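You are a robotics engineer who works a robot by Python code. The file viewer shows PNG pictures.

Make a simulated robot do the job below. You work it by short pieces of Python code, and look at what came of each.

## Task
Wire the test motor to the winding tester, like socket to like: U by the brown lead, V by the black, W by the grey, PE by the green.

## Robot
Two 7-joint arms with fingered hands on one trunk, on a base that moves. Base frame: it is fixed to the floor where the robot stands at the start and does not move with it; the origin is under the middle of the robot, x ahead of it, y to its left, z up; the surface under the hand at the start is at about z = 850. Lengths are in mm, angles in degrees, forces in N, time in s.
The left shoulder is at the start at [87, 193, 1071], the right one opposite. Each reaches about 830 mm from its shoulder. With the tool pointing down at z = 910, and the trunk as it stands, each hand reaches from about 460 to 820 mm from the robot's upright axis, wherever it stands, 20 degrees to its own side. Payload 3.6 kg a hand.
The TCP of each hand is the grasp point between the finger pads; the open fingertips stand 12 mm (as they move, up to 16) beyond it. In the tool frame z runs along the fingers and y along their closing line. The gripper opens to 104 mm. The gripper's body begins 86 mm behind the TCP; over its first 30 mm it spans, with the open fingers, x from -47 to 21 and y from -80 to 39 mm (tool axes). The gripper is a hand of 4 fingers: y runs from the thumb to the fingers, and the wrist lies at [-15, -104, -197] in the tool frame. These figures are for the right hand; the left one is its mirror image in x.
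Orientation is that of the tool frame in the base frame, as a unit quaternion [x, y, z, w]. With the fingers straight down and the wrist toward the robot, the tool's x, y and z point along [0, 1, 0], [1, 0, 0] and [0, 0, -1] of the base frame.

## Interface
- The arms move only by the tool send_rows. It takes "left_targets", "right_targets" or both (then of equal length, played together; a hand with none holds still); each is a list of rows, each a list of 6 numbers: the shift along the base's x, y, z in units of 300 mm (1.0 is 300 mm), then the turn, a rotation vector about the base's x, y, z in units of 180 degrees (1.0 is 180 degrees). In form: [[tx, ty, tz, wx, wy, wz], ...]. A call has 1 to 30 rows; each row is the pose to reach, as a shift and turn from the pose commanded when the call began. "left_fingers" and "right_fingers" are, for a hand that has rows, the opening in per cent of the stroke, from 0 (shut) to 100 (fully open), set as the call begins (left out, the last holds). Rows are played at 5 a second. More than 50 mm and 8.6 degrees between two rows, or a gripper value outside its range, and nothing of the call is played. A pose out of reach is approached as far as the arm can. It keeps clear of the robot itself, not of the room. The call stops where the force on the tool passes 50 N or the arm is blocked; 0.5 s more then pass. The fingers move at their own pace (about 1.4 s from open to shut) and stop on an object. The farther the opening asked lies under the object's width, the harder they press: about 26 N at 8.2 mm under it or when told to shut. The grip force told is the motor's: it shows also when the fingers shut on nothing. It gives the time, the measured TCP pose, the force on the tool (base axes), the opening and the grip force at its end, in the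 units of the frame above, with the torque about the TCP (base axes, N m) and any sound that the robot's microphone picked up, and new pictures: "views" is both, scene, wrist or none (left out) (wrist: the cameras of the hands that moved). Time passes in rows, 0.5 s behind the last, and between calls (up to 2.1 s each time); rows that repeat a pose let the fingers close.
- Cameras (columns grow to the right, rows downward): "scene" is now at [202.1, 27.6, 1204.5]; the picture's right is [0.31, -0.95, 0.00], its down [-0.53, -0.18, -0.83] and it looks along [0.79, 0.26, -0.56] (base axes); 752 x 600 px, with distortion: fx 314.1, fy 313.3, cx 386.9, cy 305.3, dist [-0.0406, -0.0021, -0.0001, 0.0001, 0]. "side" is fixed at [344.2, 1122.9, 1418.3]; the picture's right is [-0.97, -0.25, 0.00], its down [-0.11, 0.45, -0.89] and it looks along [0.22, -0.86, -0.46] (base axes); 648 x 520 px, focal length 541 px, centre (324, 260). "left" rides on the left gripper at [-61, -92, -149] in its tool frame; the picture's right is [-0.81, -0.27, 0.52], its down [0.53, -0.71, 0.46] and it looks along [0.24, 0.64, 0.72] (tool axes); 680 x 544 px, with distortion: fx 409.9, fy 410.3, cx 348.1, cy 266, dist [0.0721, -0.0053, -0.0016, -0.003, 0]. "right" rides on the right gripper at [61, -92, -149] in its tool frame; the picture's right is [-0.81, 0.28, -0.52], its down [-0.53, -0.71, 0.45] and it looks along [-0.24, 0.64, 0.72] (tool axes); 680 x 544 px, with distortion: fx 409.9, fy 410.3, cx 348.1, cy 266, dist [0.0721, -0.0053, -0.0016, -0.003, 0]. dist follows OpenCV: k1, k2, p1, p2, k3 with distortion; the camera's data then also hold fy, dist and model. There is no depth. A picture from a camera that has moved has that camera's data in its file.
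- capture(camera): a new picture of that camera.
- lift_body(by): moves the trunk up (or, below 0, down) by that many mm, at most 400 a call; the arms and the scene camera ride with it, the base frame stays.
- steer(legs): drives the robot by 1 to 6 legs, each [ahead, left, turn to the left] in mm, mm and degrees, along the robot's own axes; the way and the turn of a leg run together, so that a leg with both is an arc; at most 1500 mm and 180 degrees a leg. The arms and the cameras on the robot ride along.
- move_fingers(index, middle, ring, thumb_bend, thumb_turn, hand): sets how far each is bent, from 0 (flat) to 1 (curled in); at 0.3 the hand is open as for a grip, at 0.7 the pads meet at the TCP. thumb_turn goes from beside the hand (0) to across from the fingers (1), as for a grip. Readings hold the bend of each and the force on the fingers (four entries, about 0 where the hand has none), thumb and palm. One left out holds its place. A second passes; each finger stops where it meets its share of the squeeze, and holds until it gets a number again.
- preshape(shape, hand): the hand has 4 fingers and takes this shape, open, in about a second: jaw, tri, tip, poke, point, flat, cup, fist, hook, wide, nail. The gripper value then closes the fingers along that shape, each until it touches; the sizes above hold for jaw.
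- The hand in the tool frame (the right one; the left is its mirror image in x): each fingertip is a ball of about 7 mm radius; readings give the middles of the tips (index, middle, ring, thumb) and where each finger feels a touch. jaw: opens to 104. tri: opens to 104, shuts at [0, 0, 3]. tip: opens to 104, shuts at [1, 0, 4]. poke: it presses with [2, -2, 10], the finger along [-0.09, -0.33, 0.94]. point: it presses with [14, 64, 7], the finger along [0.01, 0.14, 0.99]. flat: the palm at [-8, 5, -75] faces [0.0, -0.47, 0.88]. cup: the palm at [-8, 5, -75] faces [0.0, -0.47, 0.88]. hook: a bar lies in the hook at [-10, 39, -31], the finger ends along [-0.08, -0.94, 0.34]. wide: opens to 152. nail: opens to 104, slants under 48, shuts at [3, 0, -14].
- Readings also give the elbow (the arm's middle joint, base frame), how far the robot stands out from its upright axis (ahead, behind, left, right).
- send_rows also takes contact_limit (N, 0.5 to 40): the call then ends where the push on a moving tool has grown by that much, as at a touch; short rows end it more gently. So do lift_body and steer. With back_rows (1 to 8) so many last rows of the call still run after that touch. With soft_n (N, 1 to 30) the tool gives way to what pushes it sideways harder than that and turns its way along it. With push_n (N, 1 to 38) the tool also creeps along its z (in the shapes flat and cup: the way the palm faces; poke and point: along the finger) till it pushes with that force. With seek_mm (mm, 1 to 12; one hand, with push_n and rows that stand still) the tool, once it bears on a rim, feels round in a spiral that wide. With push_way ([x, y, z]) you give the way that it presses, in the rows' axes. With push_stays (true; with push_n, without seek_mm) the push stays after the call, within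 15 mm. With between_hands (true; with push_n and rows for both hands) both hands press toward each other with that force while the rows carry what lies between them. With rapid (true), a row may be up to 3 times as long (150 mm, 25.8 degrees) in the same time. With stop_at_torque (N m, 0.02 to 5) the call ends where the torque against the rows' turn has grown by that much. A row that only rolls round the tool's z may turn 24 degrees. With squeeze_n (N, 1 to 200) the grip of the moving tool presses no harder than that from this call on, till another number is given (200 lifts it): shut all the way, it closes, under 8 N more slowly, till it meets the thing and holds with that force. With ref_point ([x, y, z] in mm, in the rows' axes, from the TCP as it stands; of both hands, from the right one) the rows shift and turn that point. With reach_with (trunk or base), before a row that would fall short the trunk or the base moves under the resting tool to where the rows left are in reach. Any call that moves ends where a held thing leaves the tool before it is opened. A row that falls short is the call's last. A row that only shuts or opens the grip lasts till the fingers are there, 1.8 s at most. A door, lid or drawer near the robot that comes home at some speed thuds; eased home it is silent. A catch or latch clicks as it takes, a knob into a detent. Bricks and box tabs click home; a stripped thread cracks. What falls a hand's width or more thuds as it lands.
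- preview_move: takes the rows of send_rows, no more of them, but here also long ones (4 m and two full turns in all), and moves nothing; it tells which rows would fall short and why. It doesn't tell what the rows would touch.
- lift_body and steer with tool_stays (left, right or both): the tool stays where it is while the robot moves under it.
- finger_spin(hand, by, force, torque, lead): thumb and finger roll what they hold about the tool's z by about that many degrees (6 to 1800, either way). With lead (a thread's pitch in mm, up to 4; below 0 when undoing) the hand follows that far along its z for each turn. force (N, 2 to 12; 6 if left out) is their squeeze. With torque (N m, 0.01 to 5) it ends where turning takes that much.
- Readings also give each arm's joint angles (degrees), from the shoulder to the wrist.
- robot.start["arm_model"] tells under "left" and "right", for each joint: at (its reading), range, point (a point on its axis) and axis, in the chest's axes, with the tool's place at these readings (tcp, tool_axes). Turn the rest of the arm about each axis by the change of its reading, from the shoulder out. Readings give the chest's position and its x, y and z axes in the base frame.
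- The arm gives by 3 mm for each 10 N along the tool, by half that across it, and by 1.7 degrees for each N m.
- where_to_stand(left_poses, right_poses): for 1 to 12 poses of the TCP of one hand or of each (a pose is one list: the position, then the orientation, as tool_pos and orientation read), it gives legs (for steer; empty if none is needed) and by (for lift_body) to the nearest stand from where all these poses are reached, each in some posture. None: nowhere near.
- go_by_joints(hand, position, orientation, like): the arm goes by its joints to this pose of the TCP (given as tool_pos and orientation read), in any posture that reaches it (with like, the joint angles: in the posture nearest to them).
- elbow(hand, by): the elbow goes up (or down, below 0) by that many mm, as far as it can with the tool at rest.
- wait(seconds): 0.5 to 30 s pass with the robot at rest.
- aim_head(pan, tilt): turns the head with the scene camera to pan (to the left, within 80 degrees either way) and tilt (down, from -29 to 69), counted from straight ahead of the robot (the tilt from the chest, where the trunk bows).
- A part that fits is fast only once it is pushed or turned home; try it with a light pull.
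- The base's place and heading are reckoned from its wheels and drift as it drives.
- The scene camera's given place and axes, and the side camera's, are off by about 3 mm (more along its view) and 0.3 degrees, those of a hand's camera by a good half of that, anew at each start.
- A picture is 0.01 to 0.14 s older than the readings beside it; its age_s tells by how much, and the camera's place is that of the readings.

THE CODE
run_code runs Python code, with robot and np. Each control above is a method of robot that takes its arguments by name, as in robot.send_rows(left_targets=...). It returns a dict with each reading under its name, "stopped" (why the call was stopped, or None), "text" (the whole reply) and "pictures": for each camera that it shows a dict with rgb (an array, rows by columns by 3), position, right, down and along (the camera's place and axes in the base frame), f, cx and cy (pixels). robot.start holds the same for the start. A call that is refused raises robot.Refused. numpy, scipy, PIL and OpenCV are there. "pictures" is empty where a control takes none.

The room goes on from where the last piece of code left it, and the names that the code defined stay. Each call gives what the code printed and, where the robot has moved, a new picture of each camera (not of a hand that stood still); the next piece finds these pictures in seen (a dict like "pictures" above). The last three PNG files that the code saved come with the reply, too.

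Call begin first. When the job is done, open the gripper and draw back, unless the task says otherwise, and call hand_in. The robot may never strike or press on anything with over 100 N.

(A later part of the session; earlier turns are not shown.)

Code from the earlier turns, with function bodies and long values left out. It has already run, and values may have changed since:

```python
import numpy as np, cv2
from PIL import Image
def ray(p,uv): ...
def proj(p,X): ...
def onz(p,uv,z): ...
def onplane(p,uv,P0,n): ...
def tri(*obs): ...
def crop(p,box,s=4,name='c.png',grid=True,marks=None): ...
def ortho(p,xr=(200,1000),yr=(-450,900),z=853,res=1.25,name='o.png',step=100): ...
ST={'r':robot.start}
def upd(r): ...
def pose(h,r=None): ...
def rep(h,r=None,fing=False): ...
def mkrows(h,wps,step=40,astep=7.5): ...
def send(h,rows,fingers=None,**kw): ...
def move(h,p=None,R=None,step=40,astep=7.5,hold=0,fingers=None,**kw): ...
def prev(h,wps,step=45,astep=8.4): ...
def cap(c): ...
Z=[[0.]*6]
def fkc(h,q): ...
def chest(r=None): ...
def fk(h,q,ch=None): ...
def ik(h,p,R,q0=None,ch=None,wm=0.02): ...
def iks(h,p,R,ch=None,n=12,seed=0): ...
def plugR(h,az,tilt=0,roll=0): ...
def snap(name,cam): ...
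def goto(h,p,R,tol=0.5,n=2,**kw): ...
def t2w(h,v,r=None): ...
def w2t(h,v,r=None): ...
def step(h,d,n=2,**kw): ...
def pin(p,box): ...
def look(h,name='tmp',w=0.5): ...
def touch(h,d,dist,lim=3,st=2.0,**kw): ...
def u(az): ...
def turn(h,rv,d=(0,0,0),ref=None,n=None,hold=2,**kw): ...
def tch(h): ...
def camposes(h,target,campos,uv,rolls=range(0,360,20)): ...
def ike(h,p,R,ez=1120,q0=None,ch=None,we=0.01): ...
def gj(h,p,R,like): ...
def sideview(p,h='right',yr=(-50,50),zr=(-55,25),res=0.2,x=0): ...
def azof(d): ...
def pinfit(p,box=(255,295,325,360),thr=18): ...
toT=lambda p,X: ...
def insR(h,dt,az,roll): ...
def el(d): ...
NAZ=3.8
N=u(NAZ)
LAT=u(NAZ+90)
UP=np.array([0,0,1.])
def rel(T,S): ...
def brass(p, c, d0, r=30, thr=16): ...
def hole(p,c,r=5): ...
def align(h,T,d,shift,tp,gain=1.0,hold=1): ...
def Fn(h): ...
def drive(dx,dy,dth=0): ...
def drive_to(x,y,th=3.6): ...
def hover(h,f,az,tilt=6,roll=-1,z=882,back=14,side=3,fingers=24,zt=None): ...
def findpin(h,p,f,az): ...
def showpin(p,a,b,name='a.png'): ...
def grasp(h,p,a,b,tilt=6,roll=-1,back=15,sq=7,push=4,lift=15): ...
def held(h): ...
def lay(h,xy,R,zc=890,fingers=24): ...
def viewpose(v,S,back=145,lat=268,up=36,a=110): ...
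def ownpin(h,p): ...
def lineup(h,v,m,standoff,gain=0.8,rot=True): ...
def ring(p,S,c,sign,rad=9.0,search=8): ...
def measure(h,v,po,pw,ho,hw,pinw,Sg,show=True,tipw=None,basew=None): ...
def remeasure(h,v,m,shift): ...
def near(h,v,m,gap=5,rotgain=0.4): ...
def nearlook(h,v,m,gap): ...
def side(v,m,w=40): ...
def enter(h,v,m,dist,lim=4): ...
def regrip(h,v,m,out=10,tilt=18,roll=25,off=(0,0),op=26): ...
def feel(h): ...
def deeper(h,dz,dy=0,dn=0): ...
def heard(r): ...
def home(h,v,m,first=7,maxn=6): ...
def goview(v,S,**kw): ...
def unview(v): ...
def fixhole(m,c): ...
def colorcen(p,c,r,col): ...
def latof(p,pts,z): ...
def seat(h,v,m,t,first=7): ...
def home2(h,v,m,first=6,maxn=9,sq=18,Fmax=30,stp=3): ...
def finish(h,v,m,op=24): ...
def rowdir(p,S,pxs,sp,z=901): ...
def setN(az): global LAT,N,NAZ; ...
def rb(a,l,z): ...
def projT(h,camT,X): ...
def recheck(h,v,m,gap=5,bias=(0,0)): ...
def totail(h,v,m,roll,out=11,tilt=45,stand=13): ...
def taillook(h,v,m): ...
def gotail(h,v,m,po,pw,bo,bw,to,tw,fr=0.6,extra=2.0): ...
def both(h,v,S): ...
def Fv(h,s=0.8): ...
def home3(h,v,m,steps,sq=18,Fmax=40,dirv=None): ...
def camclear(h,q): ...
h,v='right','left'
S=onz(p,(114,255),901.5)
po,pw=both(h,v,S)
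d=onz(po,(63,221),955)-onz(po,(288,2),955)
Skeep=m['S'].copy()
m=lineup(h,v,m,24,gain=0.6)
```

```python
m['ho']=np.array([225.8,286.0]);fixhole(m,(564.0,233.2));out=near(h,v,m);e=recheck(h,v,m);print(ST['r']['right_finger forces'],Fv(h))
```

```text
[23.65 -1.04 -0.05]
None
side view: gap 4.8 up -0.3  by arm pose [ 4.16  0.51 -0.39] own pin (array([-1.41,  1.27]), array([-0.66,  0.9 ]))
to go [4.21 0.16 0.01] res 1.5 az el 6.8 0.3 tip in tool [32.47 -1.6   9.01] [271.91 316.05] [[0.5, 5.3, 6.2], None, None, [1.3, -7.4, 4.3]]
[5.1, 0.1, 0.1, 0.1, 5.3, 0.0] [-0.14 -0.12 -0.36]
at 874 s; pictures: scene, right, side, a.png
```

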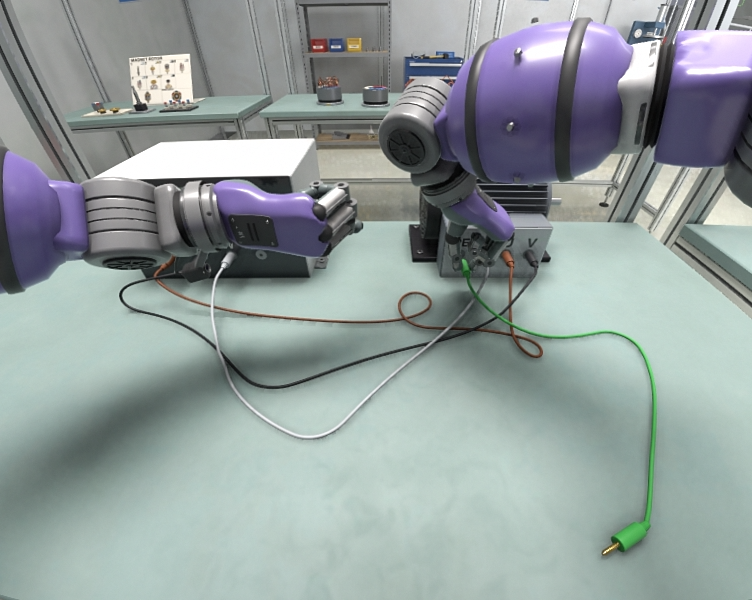

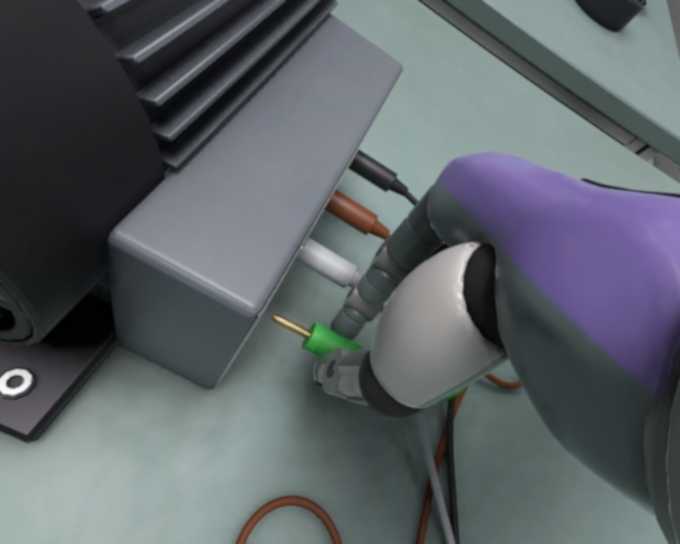

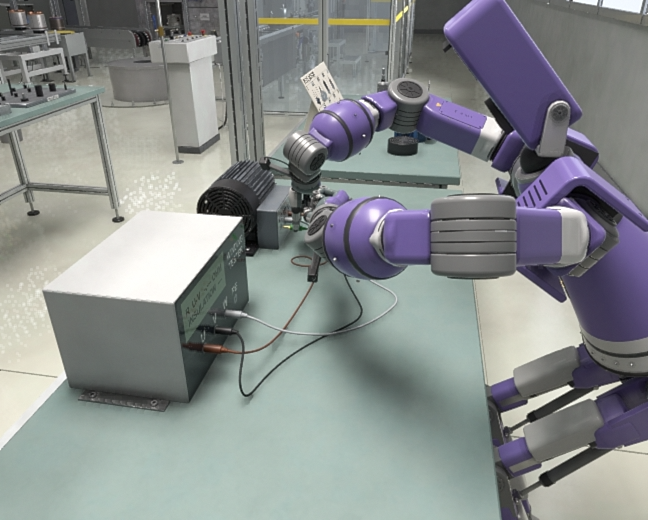

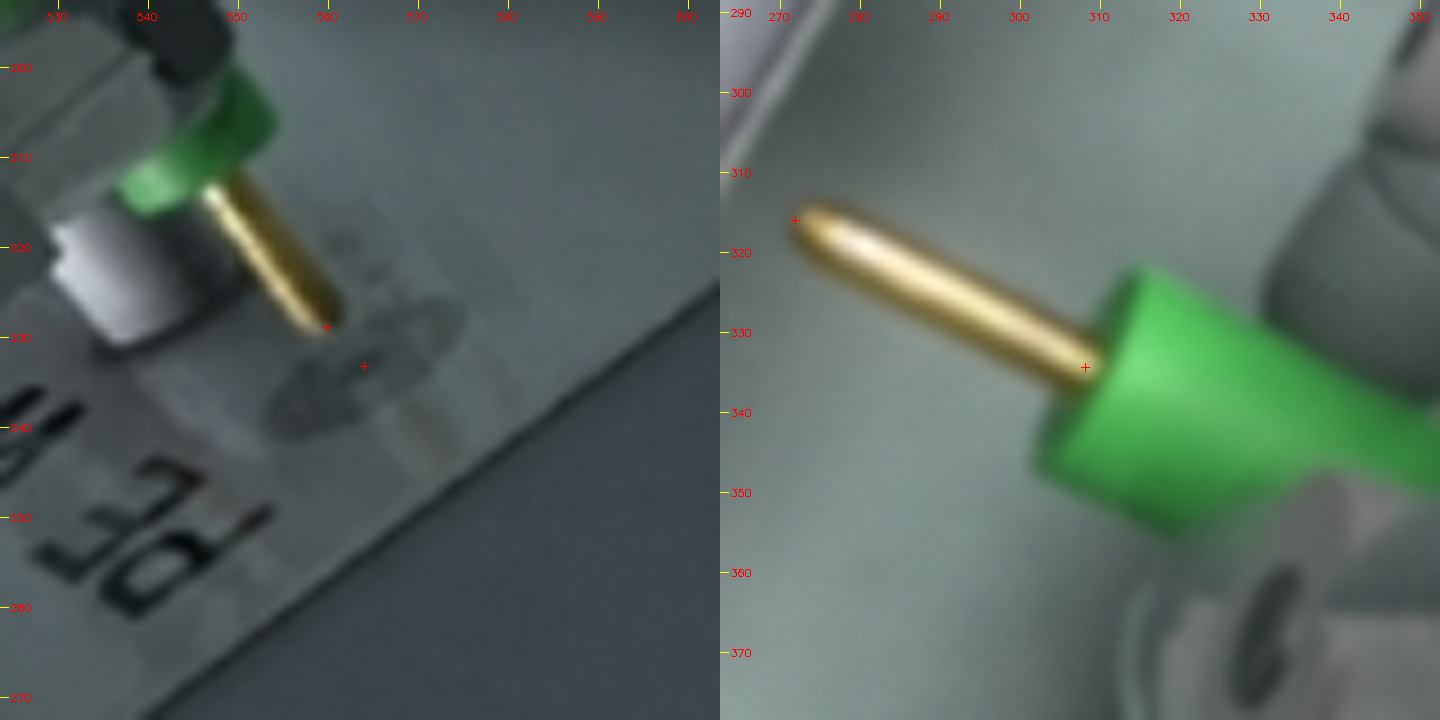

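```python
im=enter(h,v,m,12.5);Image.fromarray(im).save('a.png');print(Fv(h))
```

```text
right t 877.7 stop None pos [715.2  43.  905.2] F [-1.5, -0.4, 0.6] T [-0.03, 0.0, -0.01] w 6.9 g 7.3 q [145.0, 14.0, -115.0, 74.0, -90.0, 100.0, -36.0]
stopped in row 13 (right hand): the force on the tool changed by as much as was asked; the commanded pose now lies on the row's line, as far along as the tool got [9.97 0.99 0.3 ] [5.0, 0.0, 0.1, 0.0, 5.3, 0.0] [[0.4, 5.2, 6.3], None, None, [0.3, -6.3, 4.9]]
[-2.11  0.02 -0.13]
at 879 s; pictures: scene, right, side, a.png
```

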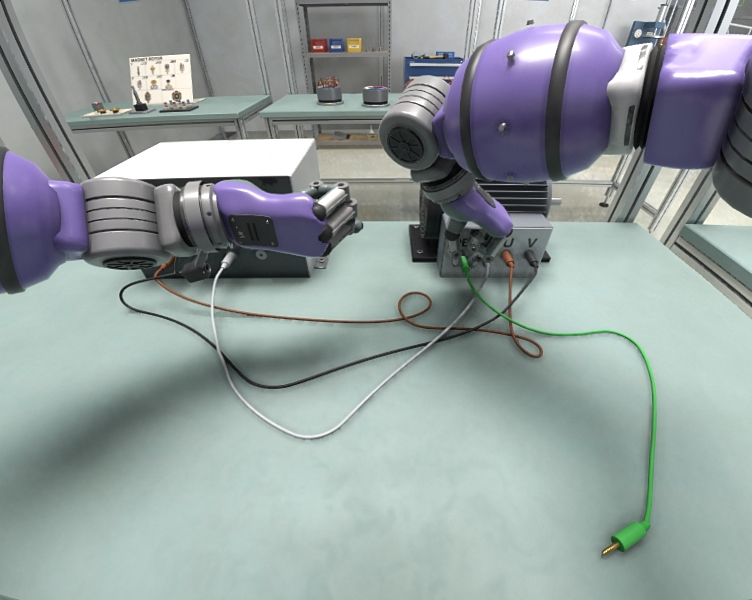

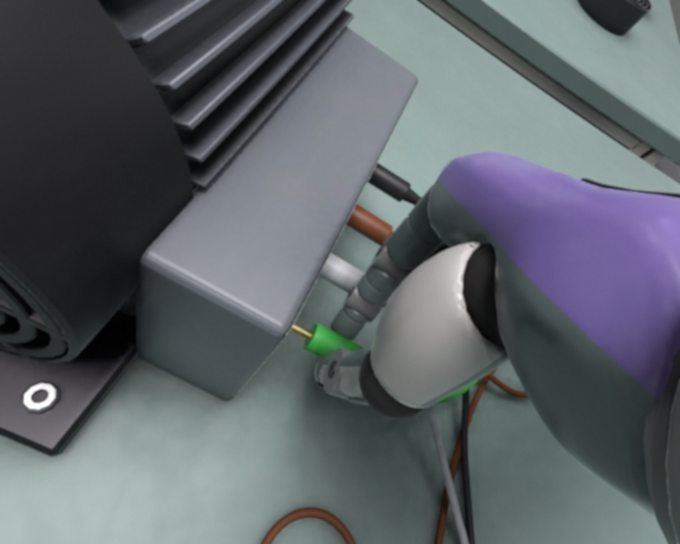

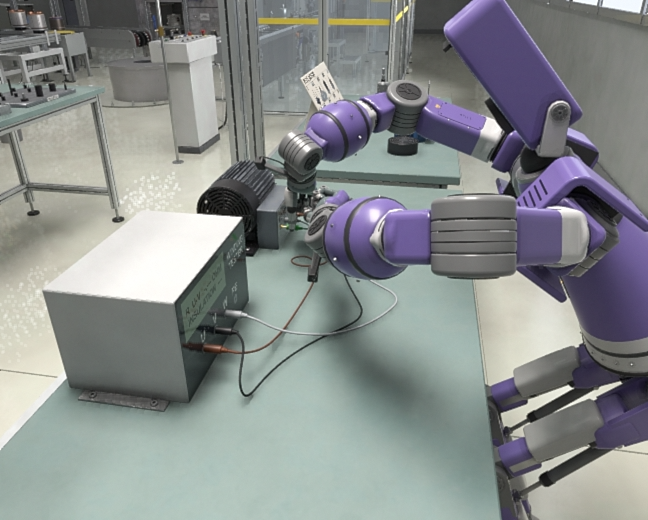

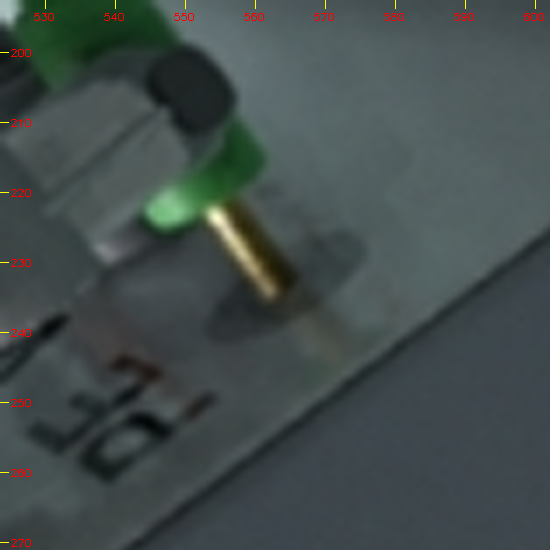

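```python
im=enter(h,v,m,2.0,lim=3.5);Image.fromarray(im).save('a.png');print(Fv(h),tch(h))
```

```text
right t 879.9 stop None pos [716.6  43.4 904.3] F [-5.1, -0.7, -0.1] T [-0.01, 0.03, -0.01] w 10.1 g 7.4 q [145.0, 14.0, -115.0, 74.0, -90.0, 100.0, -37.0]
None [ 1.44  0.24 -0.9 ] [5.5, 0.0, 0.1, 0.0, 5.9, 0.0] [[0.9, 5.4, 5.1], None, None, [0.1, -8.1, 4.4]]
[-3.88 -0.24  0.31] [[1.6, 4.9, 5.0], None, None, [0.2, -8.1, 3.8]]
at 881 s; pictures: scene, side, a.png
```

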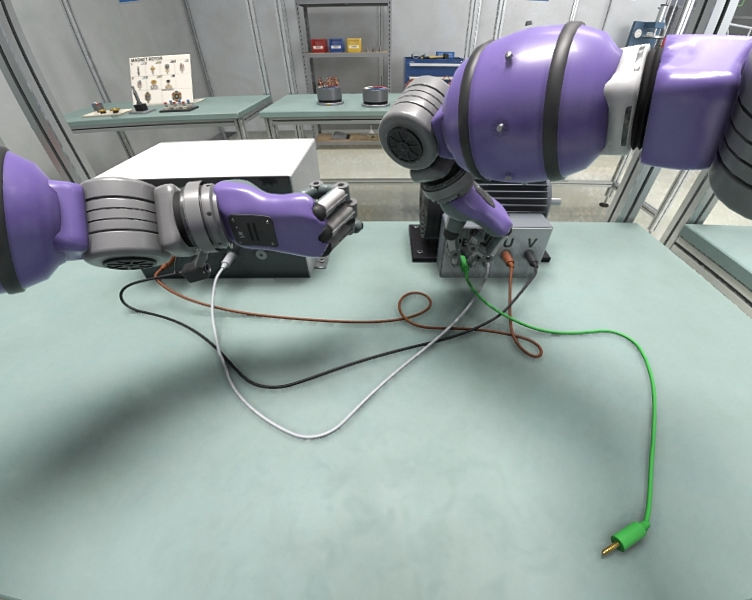

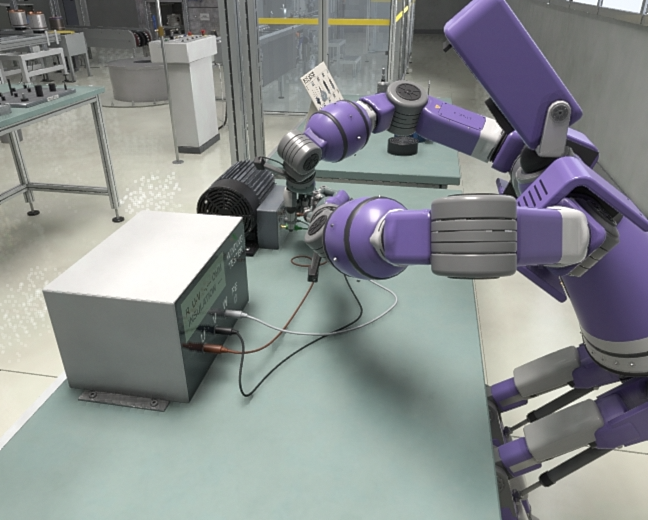

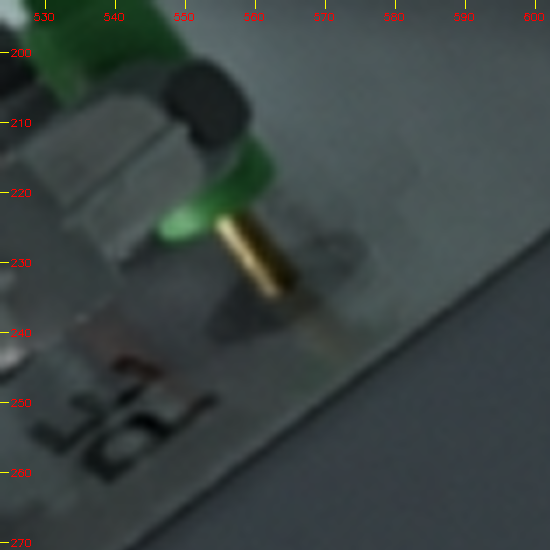

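```python
im=enter(h,v,m,1.0,lim=3.5);print(Fv(h,0.5))
def totail(h,v,m,roll,out=11,tilt=45,stand=13,op=22):
    S=m['S'];turn(h,[0,0,0],-1.2*N,n=1,hold=0);send(h,Z*5,fingers=op);print(ST['r'][h+'_finger forces'],ST['r'][h+'_ft_force'])
    G=S-(out+28+6)*N-2*UP;Rt=plugR(h,NAZ,tilt,roll)
    r=turn(h,[0,0,0],-16*N+7*UP,n=4,hold=0,contact_limit=4);print(r['stopped'])
    r=move(h,G-Rt.apply([0,-1,3.4])-Rt.apply([0,0,stand]),Rt,step=6,astep=5,hold=1,contact_limit=4);rep(h)
    return taillook(h,v,m)
po,pw=totail(h,v,m,4,op=19)
```

```text
right t 881.7 stop None pos [717.1  43.  905.2] F [-5.1, -0.4, -1.3] T [-0.04, 0.0, -0.01] w 10.1 g 6.7 q [145.0, 13.0, -115.0, 73.0, -90.0, 100.0, -37.0]
None [ 0.45 -0.45  0.9 ] [5.5, 0.1, 0.0, 0.1, 5.7, 0.0] [[1.1, 3.9, 4.7], None, None, [0.1, -7.8, 4.0]]
[-4.95 -0.36  0.44]
[0.0, 0.0, 0.0, 0.0, 0.0, 0.0] [-0.9, -1.3, -0.1]
None
right t 888.2 stop None pos [687.4  40.7 910.7] F [-0.3, -0.6, -0.1] T [-0.01, 0.01, 0.01] w 20.7 g 0.0 q [149.0, 20.0, -121.0, 111.0, -115.0, 97.0, 16.0]
own [[247.2, 341.9], [318.6, 351.6], [338.4, 354.4]] view [[565.0, 234.0], [533.8, 196.0], [525.6, 186.1]] pinch [343.03 346.94] [513.63 188.91]
at 889 s; pictures: scene, right, side, a.png
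```

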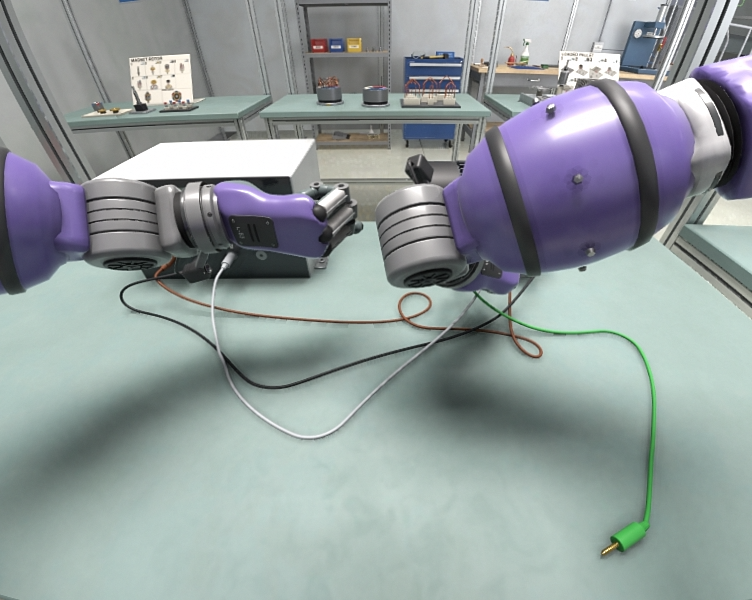

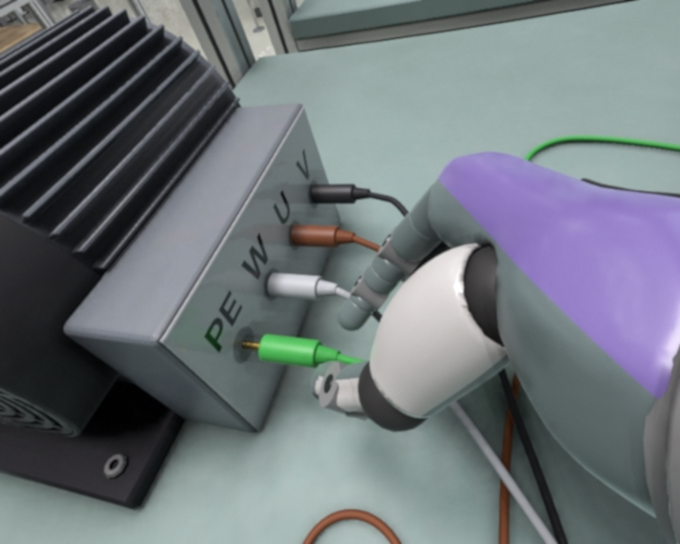

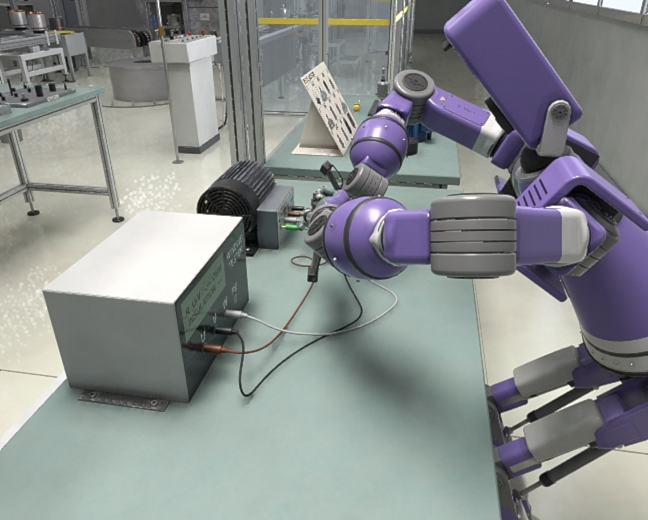

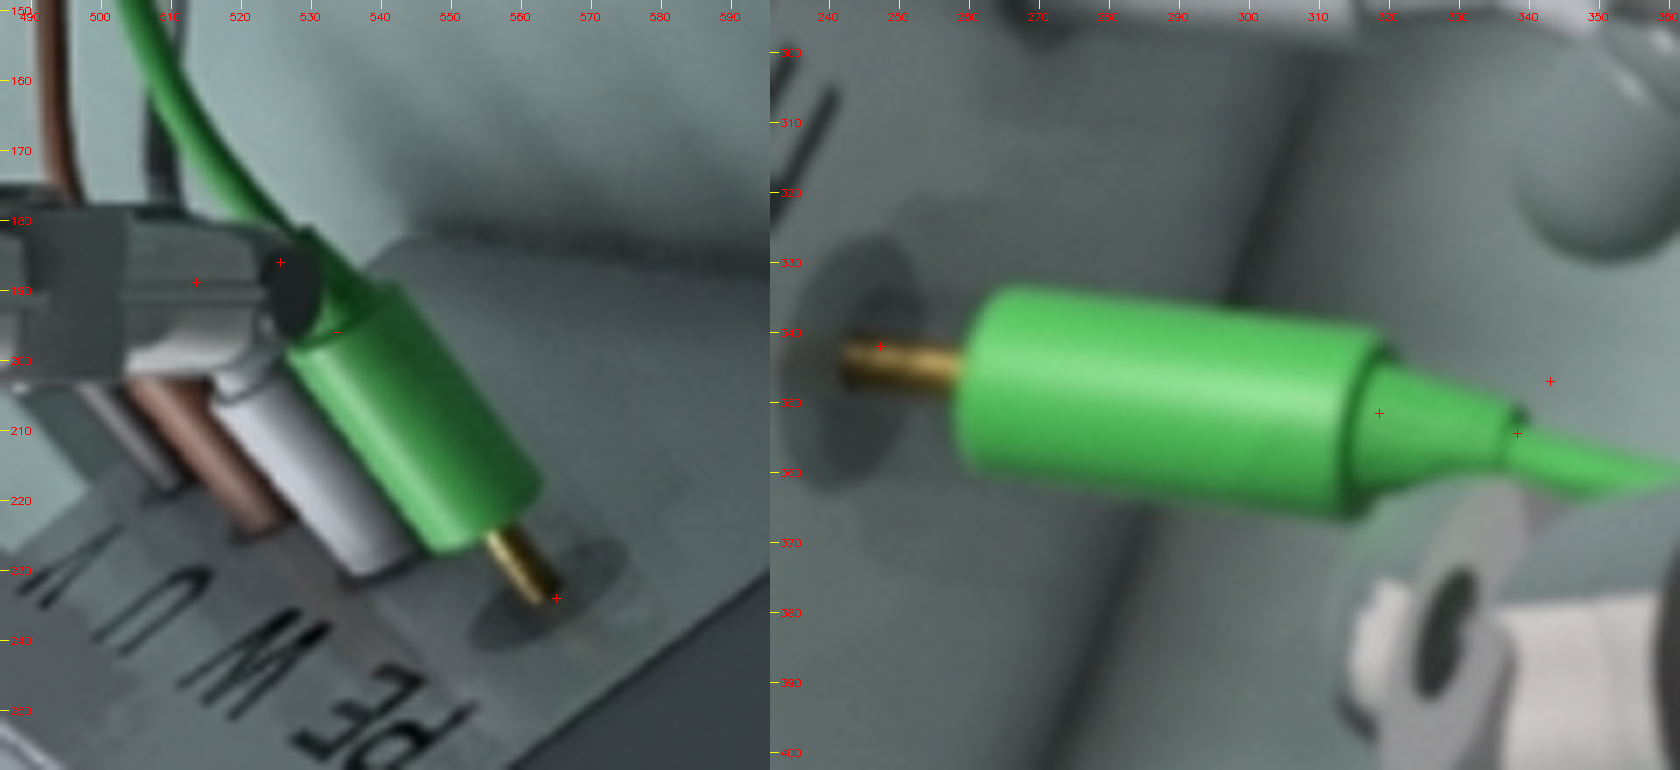

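```python
G2=gotail(h,v,m,po,pw,(317,353.5),(534,194),(337.5,355.5),(526.5,183.5),fr=0.62,extra=1.5);print(ST['r']['right_finger forces'])
```

```text
[-39.37   0.72  -0.53] 1.0000721311154166 [-49.19  -0.11  -1.34] 0.9158848560963071
[-0.64 -0.24 13.05]
right t 890.2 stop None pos [696.3  42.1 899.8] F [0.4, -0.8, 0.9] T [0.0, 0.01, -0.02] w 20.7 g 0.0 q [148.0, 19.0, -122.0, 109.0, -116.0, 96.0, 16.0]
own [[254.7, 332.9], [330.4, 342.5], [351.5, 345.3]] view [[565.0, 234.0], [533.8, 196.0], [525.7, 186.0]] pinch [343.03 346.94] [532.11 188.33]
tail target own [344.33 345.86] view [529.81 188.62] in tool [ 0.26 -1.19  1.74]
[0.0, 0.0, 0.0, 0.0, 0.0, 0.0]
at 891 s; pictures: scene, right, side, a.png
```

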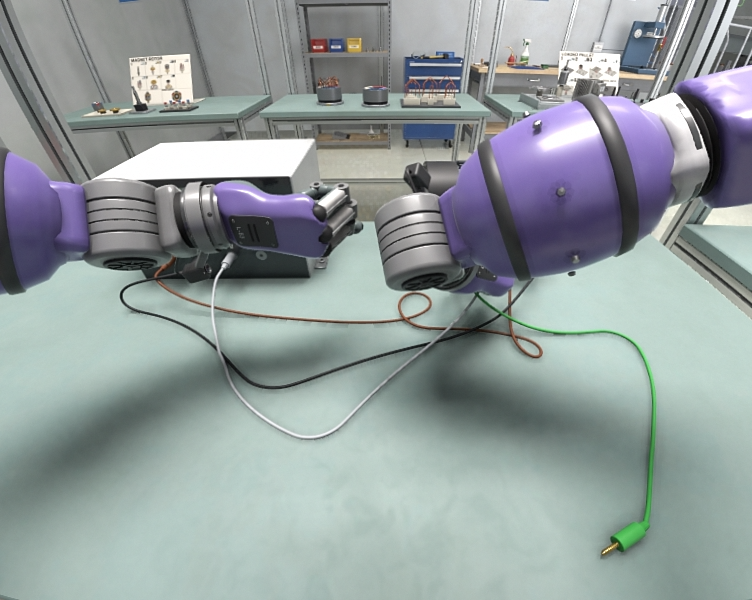

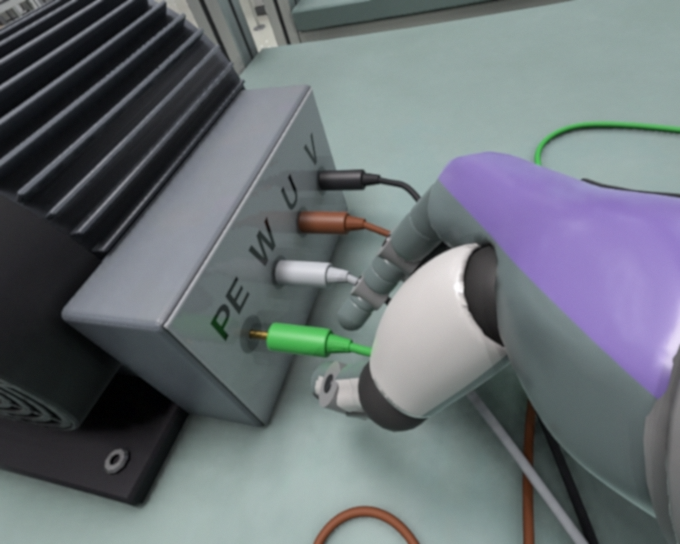

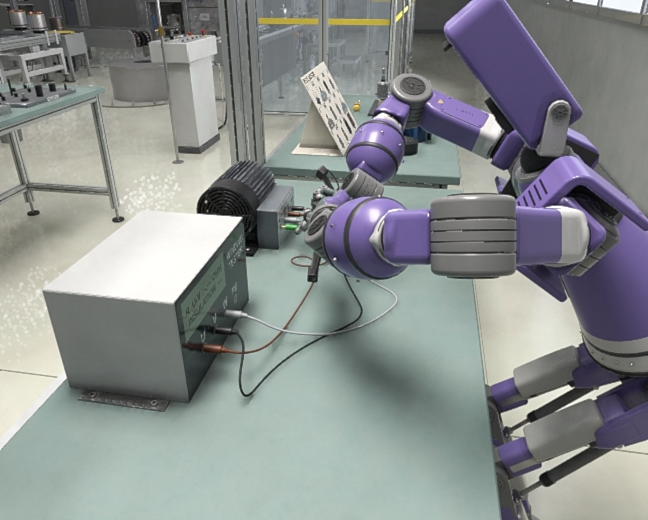

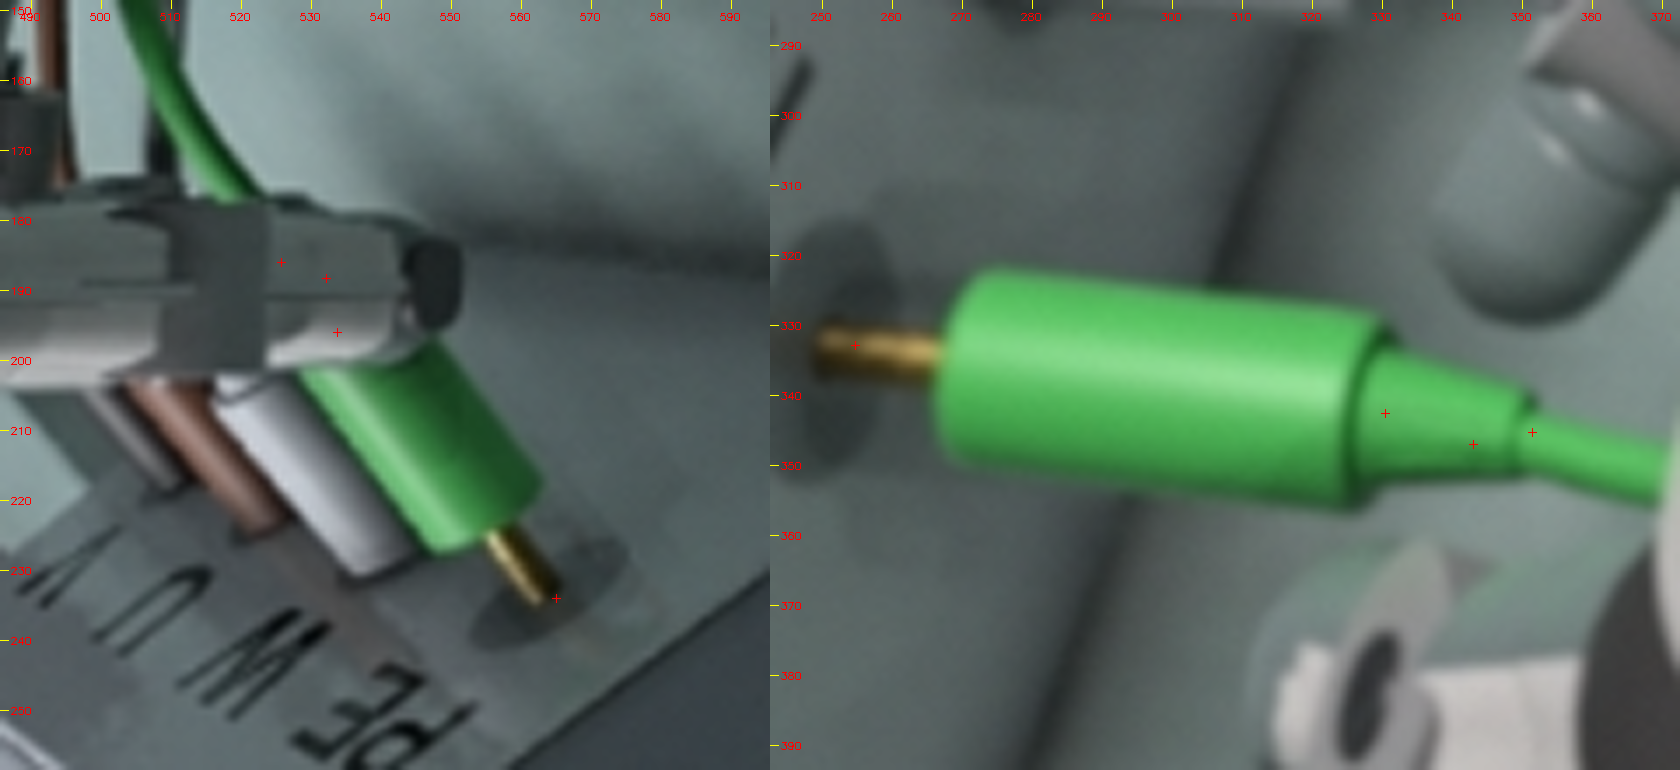

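```python
t=feel(h);print(Fv(h));po,pw=taillook(h,v,m)
```

```text
right t 895.5 stop None pos [695.8  42.  900.2] F [-2.2, -0.9, -0.1] T [0.0, 0.0, -0.02] w 0.0 g 4.9 q [148.0, 19.0, -122.0, 109.0, -116.0, 96.0, 16.0]
touch [[1.9666666666666668, 3.1333333333333333, 5.3999999999999995], [0.10000000000000002, -4.166666666666667, 3.4333333333333336]] [0.9, 9.1, 4.9] [-0.4, -9.7, 3.6] [6.6, 0.0, 0.0, 0.0, 5.5, 0.0]
[-2.1  -0.07  0.3 ]
own [[253.9, 333.3], [329.4, 342.9], [350.4, 345.7]] view [[565.3, 234.2], [534.0, 196.1], [525.9, 186.2]] pinch [343.03 346.94] [531.6 188.2]
at 897 s; pictures: scene, right, side, a.png
```

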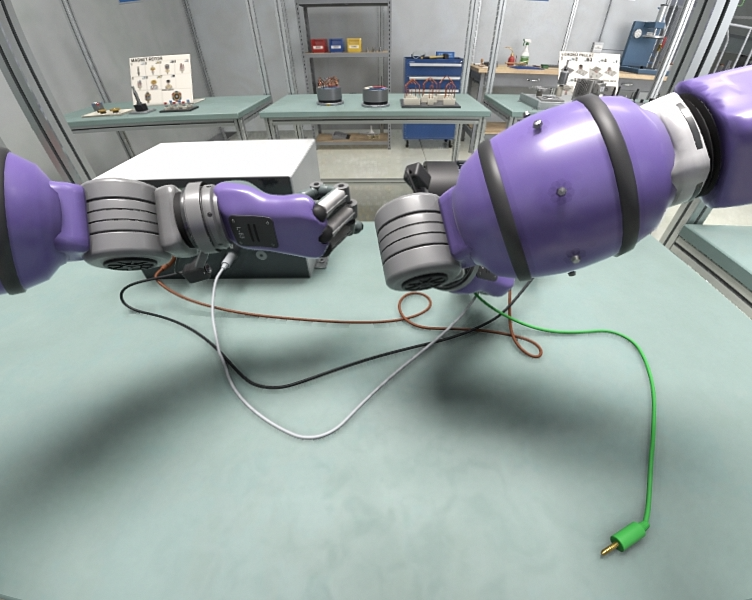

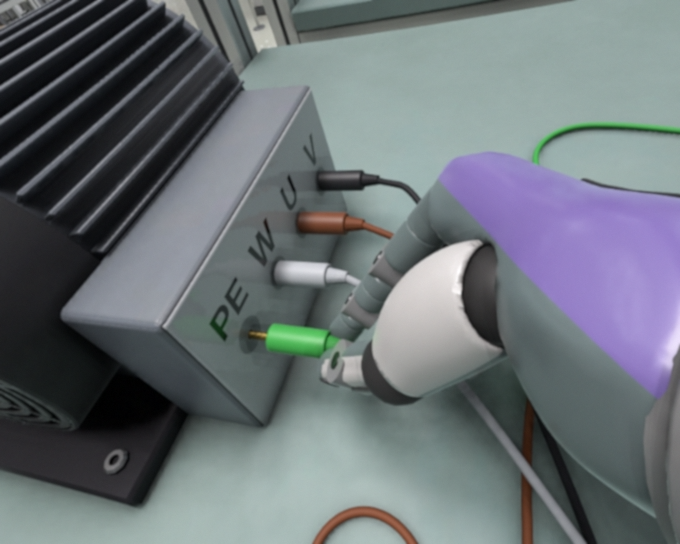

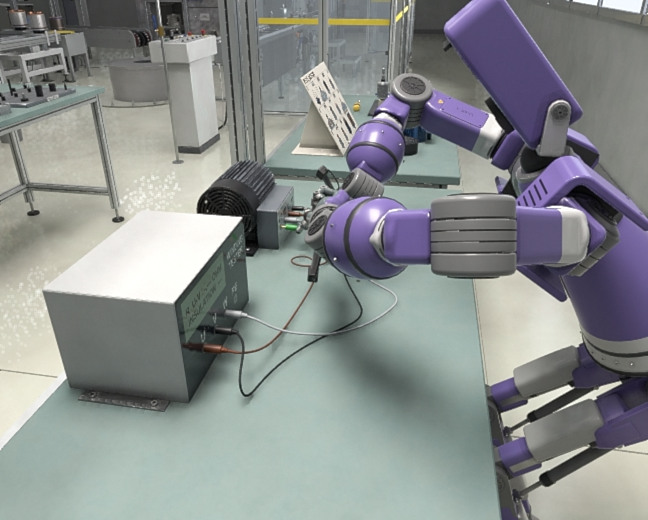

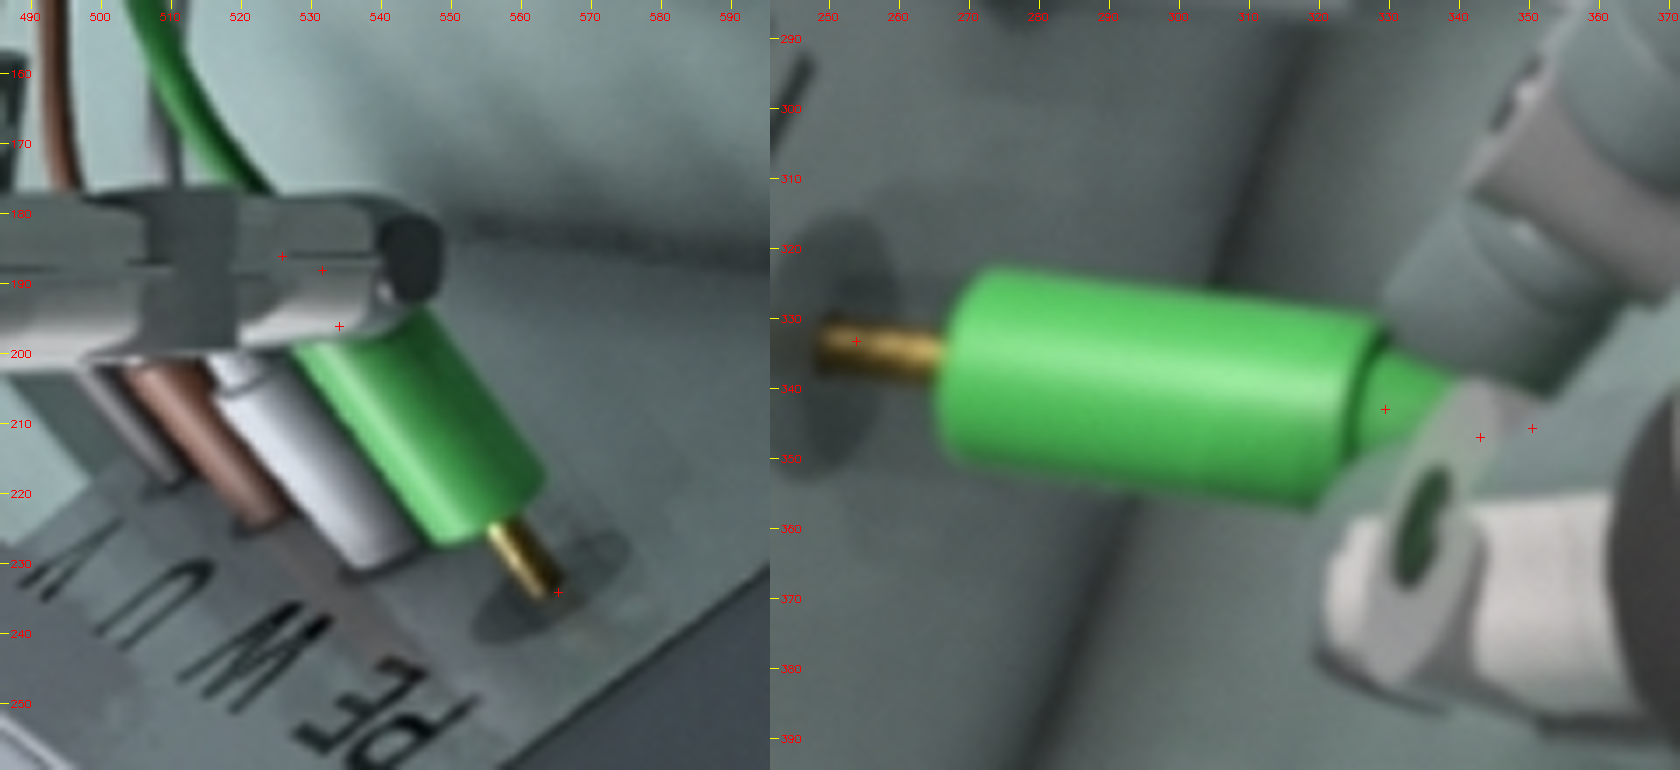

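```python
sn=home3(h,v,m,[6,3,3,2.5,2.5,2,2,2],sq=17,Fmax=24,dirv=N+0.1*LAT+0.04*UP);print(sn,ST['r']['right_finger forces'])
```

```text
[[2.0, 4.6, 5.0], None, None, [0.0, -3.8, 4.4]] [-2.51 -0.73 -0.05]
None [4.56 0.29 1.2 ] F [-4.95 -0.43  1.78] g 16.8 [[1.3, 4.0, 4.8], [0.4, -3.9, 3.4]] []
None [ 5.72 -0.14  1.8 ] F [-9.12 -1.31  0.73] g 16.9 [[2.0, 3.8, 5.2], [-1.0, -3.7, 4.4]] []
None [ 7.73 -0.16  1.6 ] F [-13.4   -1.85   1.35] g 17.2 [[1.6, 4.4, 5.5], [-1.8, -3.5, 3.9]] []
None [7.74 0.84 1.7 ] F [-16.41  -2.15   1.57] g 17.5 [[2.4, 4.4, 6.4], [-0.8, -4.2, 3.9]] []
None [11.27  2.66  2.1 ] F [-11.88  -2.62   1.3 ] g 16.6 [[2.0, 3.4, 5.7], [-1.4, -3.5, 3.9]] ['heard: snap']
True [23.4, 0.0, 0.0, 0.0, 16.8, 0.0]
at 907 s; pictures: scene, right, side, b.png
```

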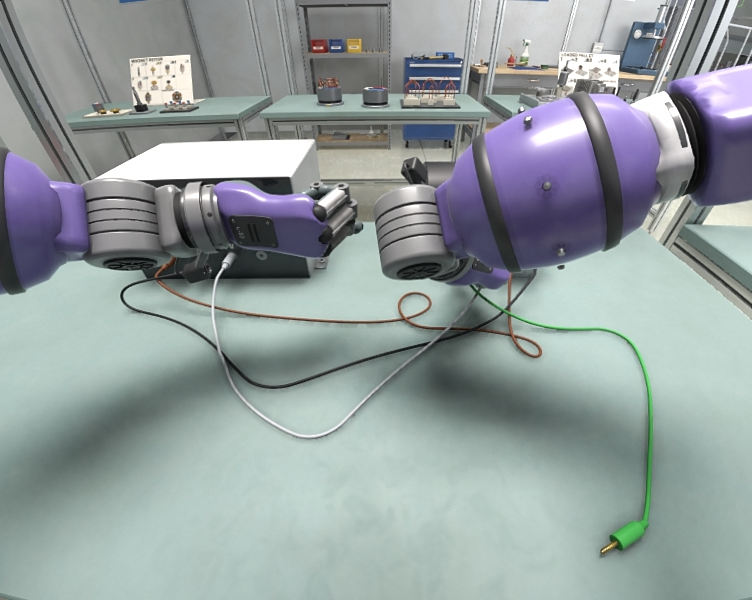

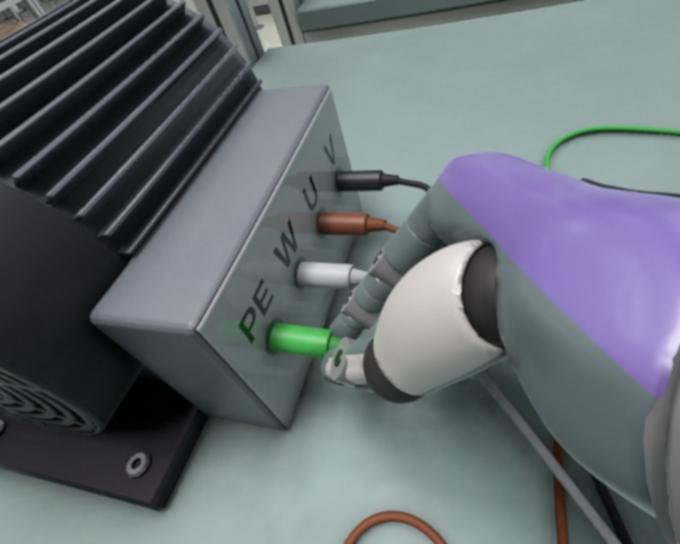

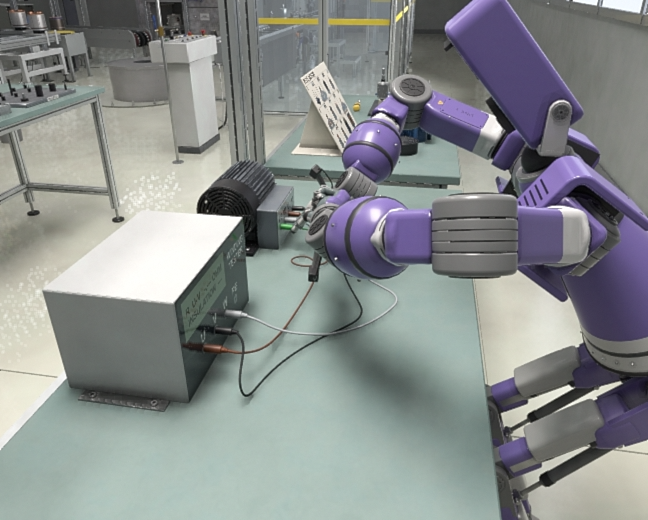

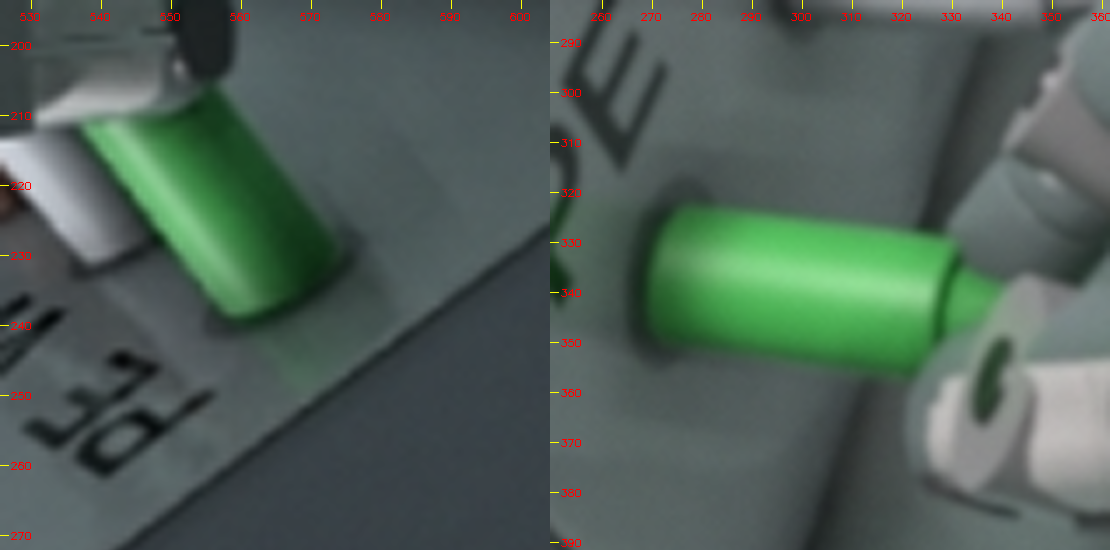

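```python
turn(h,[0,0,0],-1.0*LAT,n=1,hold=0)
finish(h,v,m,op=18)
```

```text
pull 3.1 []
right t 914.9 stop None pos [687.6  39.3 966.7] F [1.1, 0.6, 0.6] T [0.0, -0.01, -0.02] w 21.5 g 0.2 q [156.0, 21.0, -117.0, 111.0, -110.0, 99.0, 10.0]
at 915 s; pictures: scene, right, side, a.png
```

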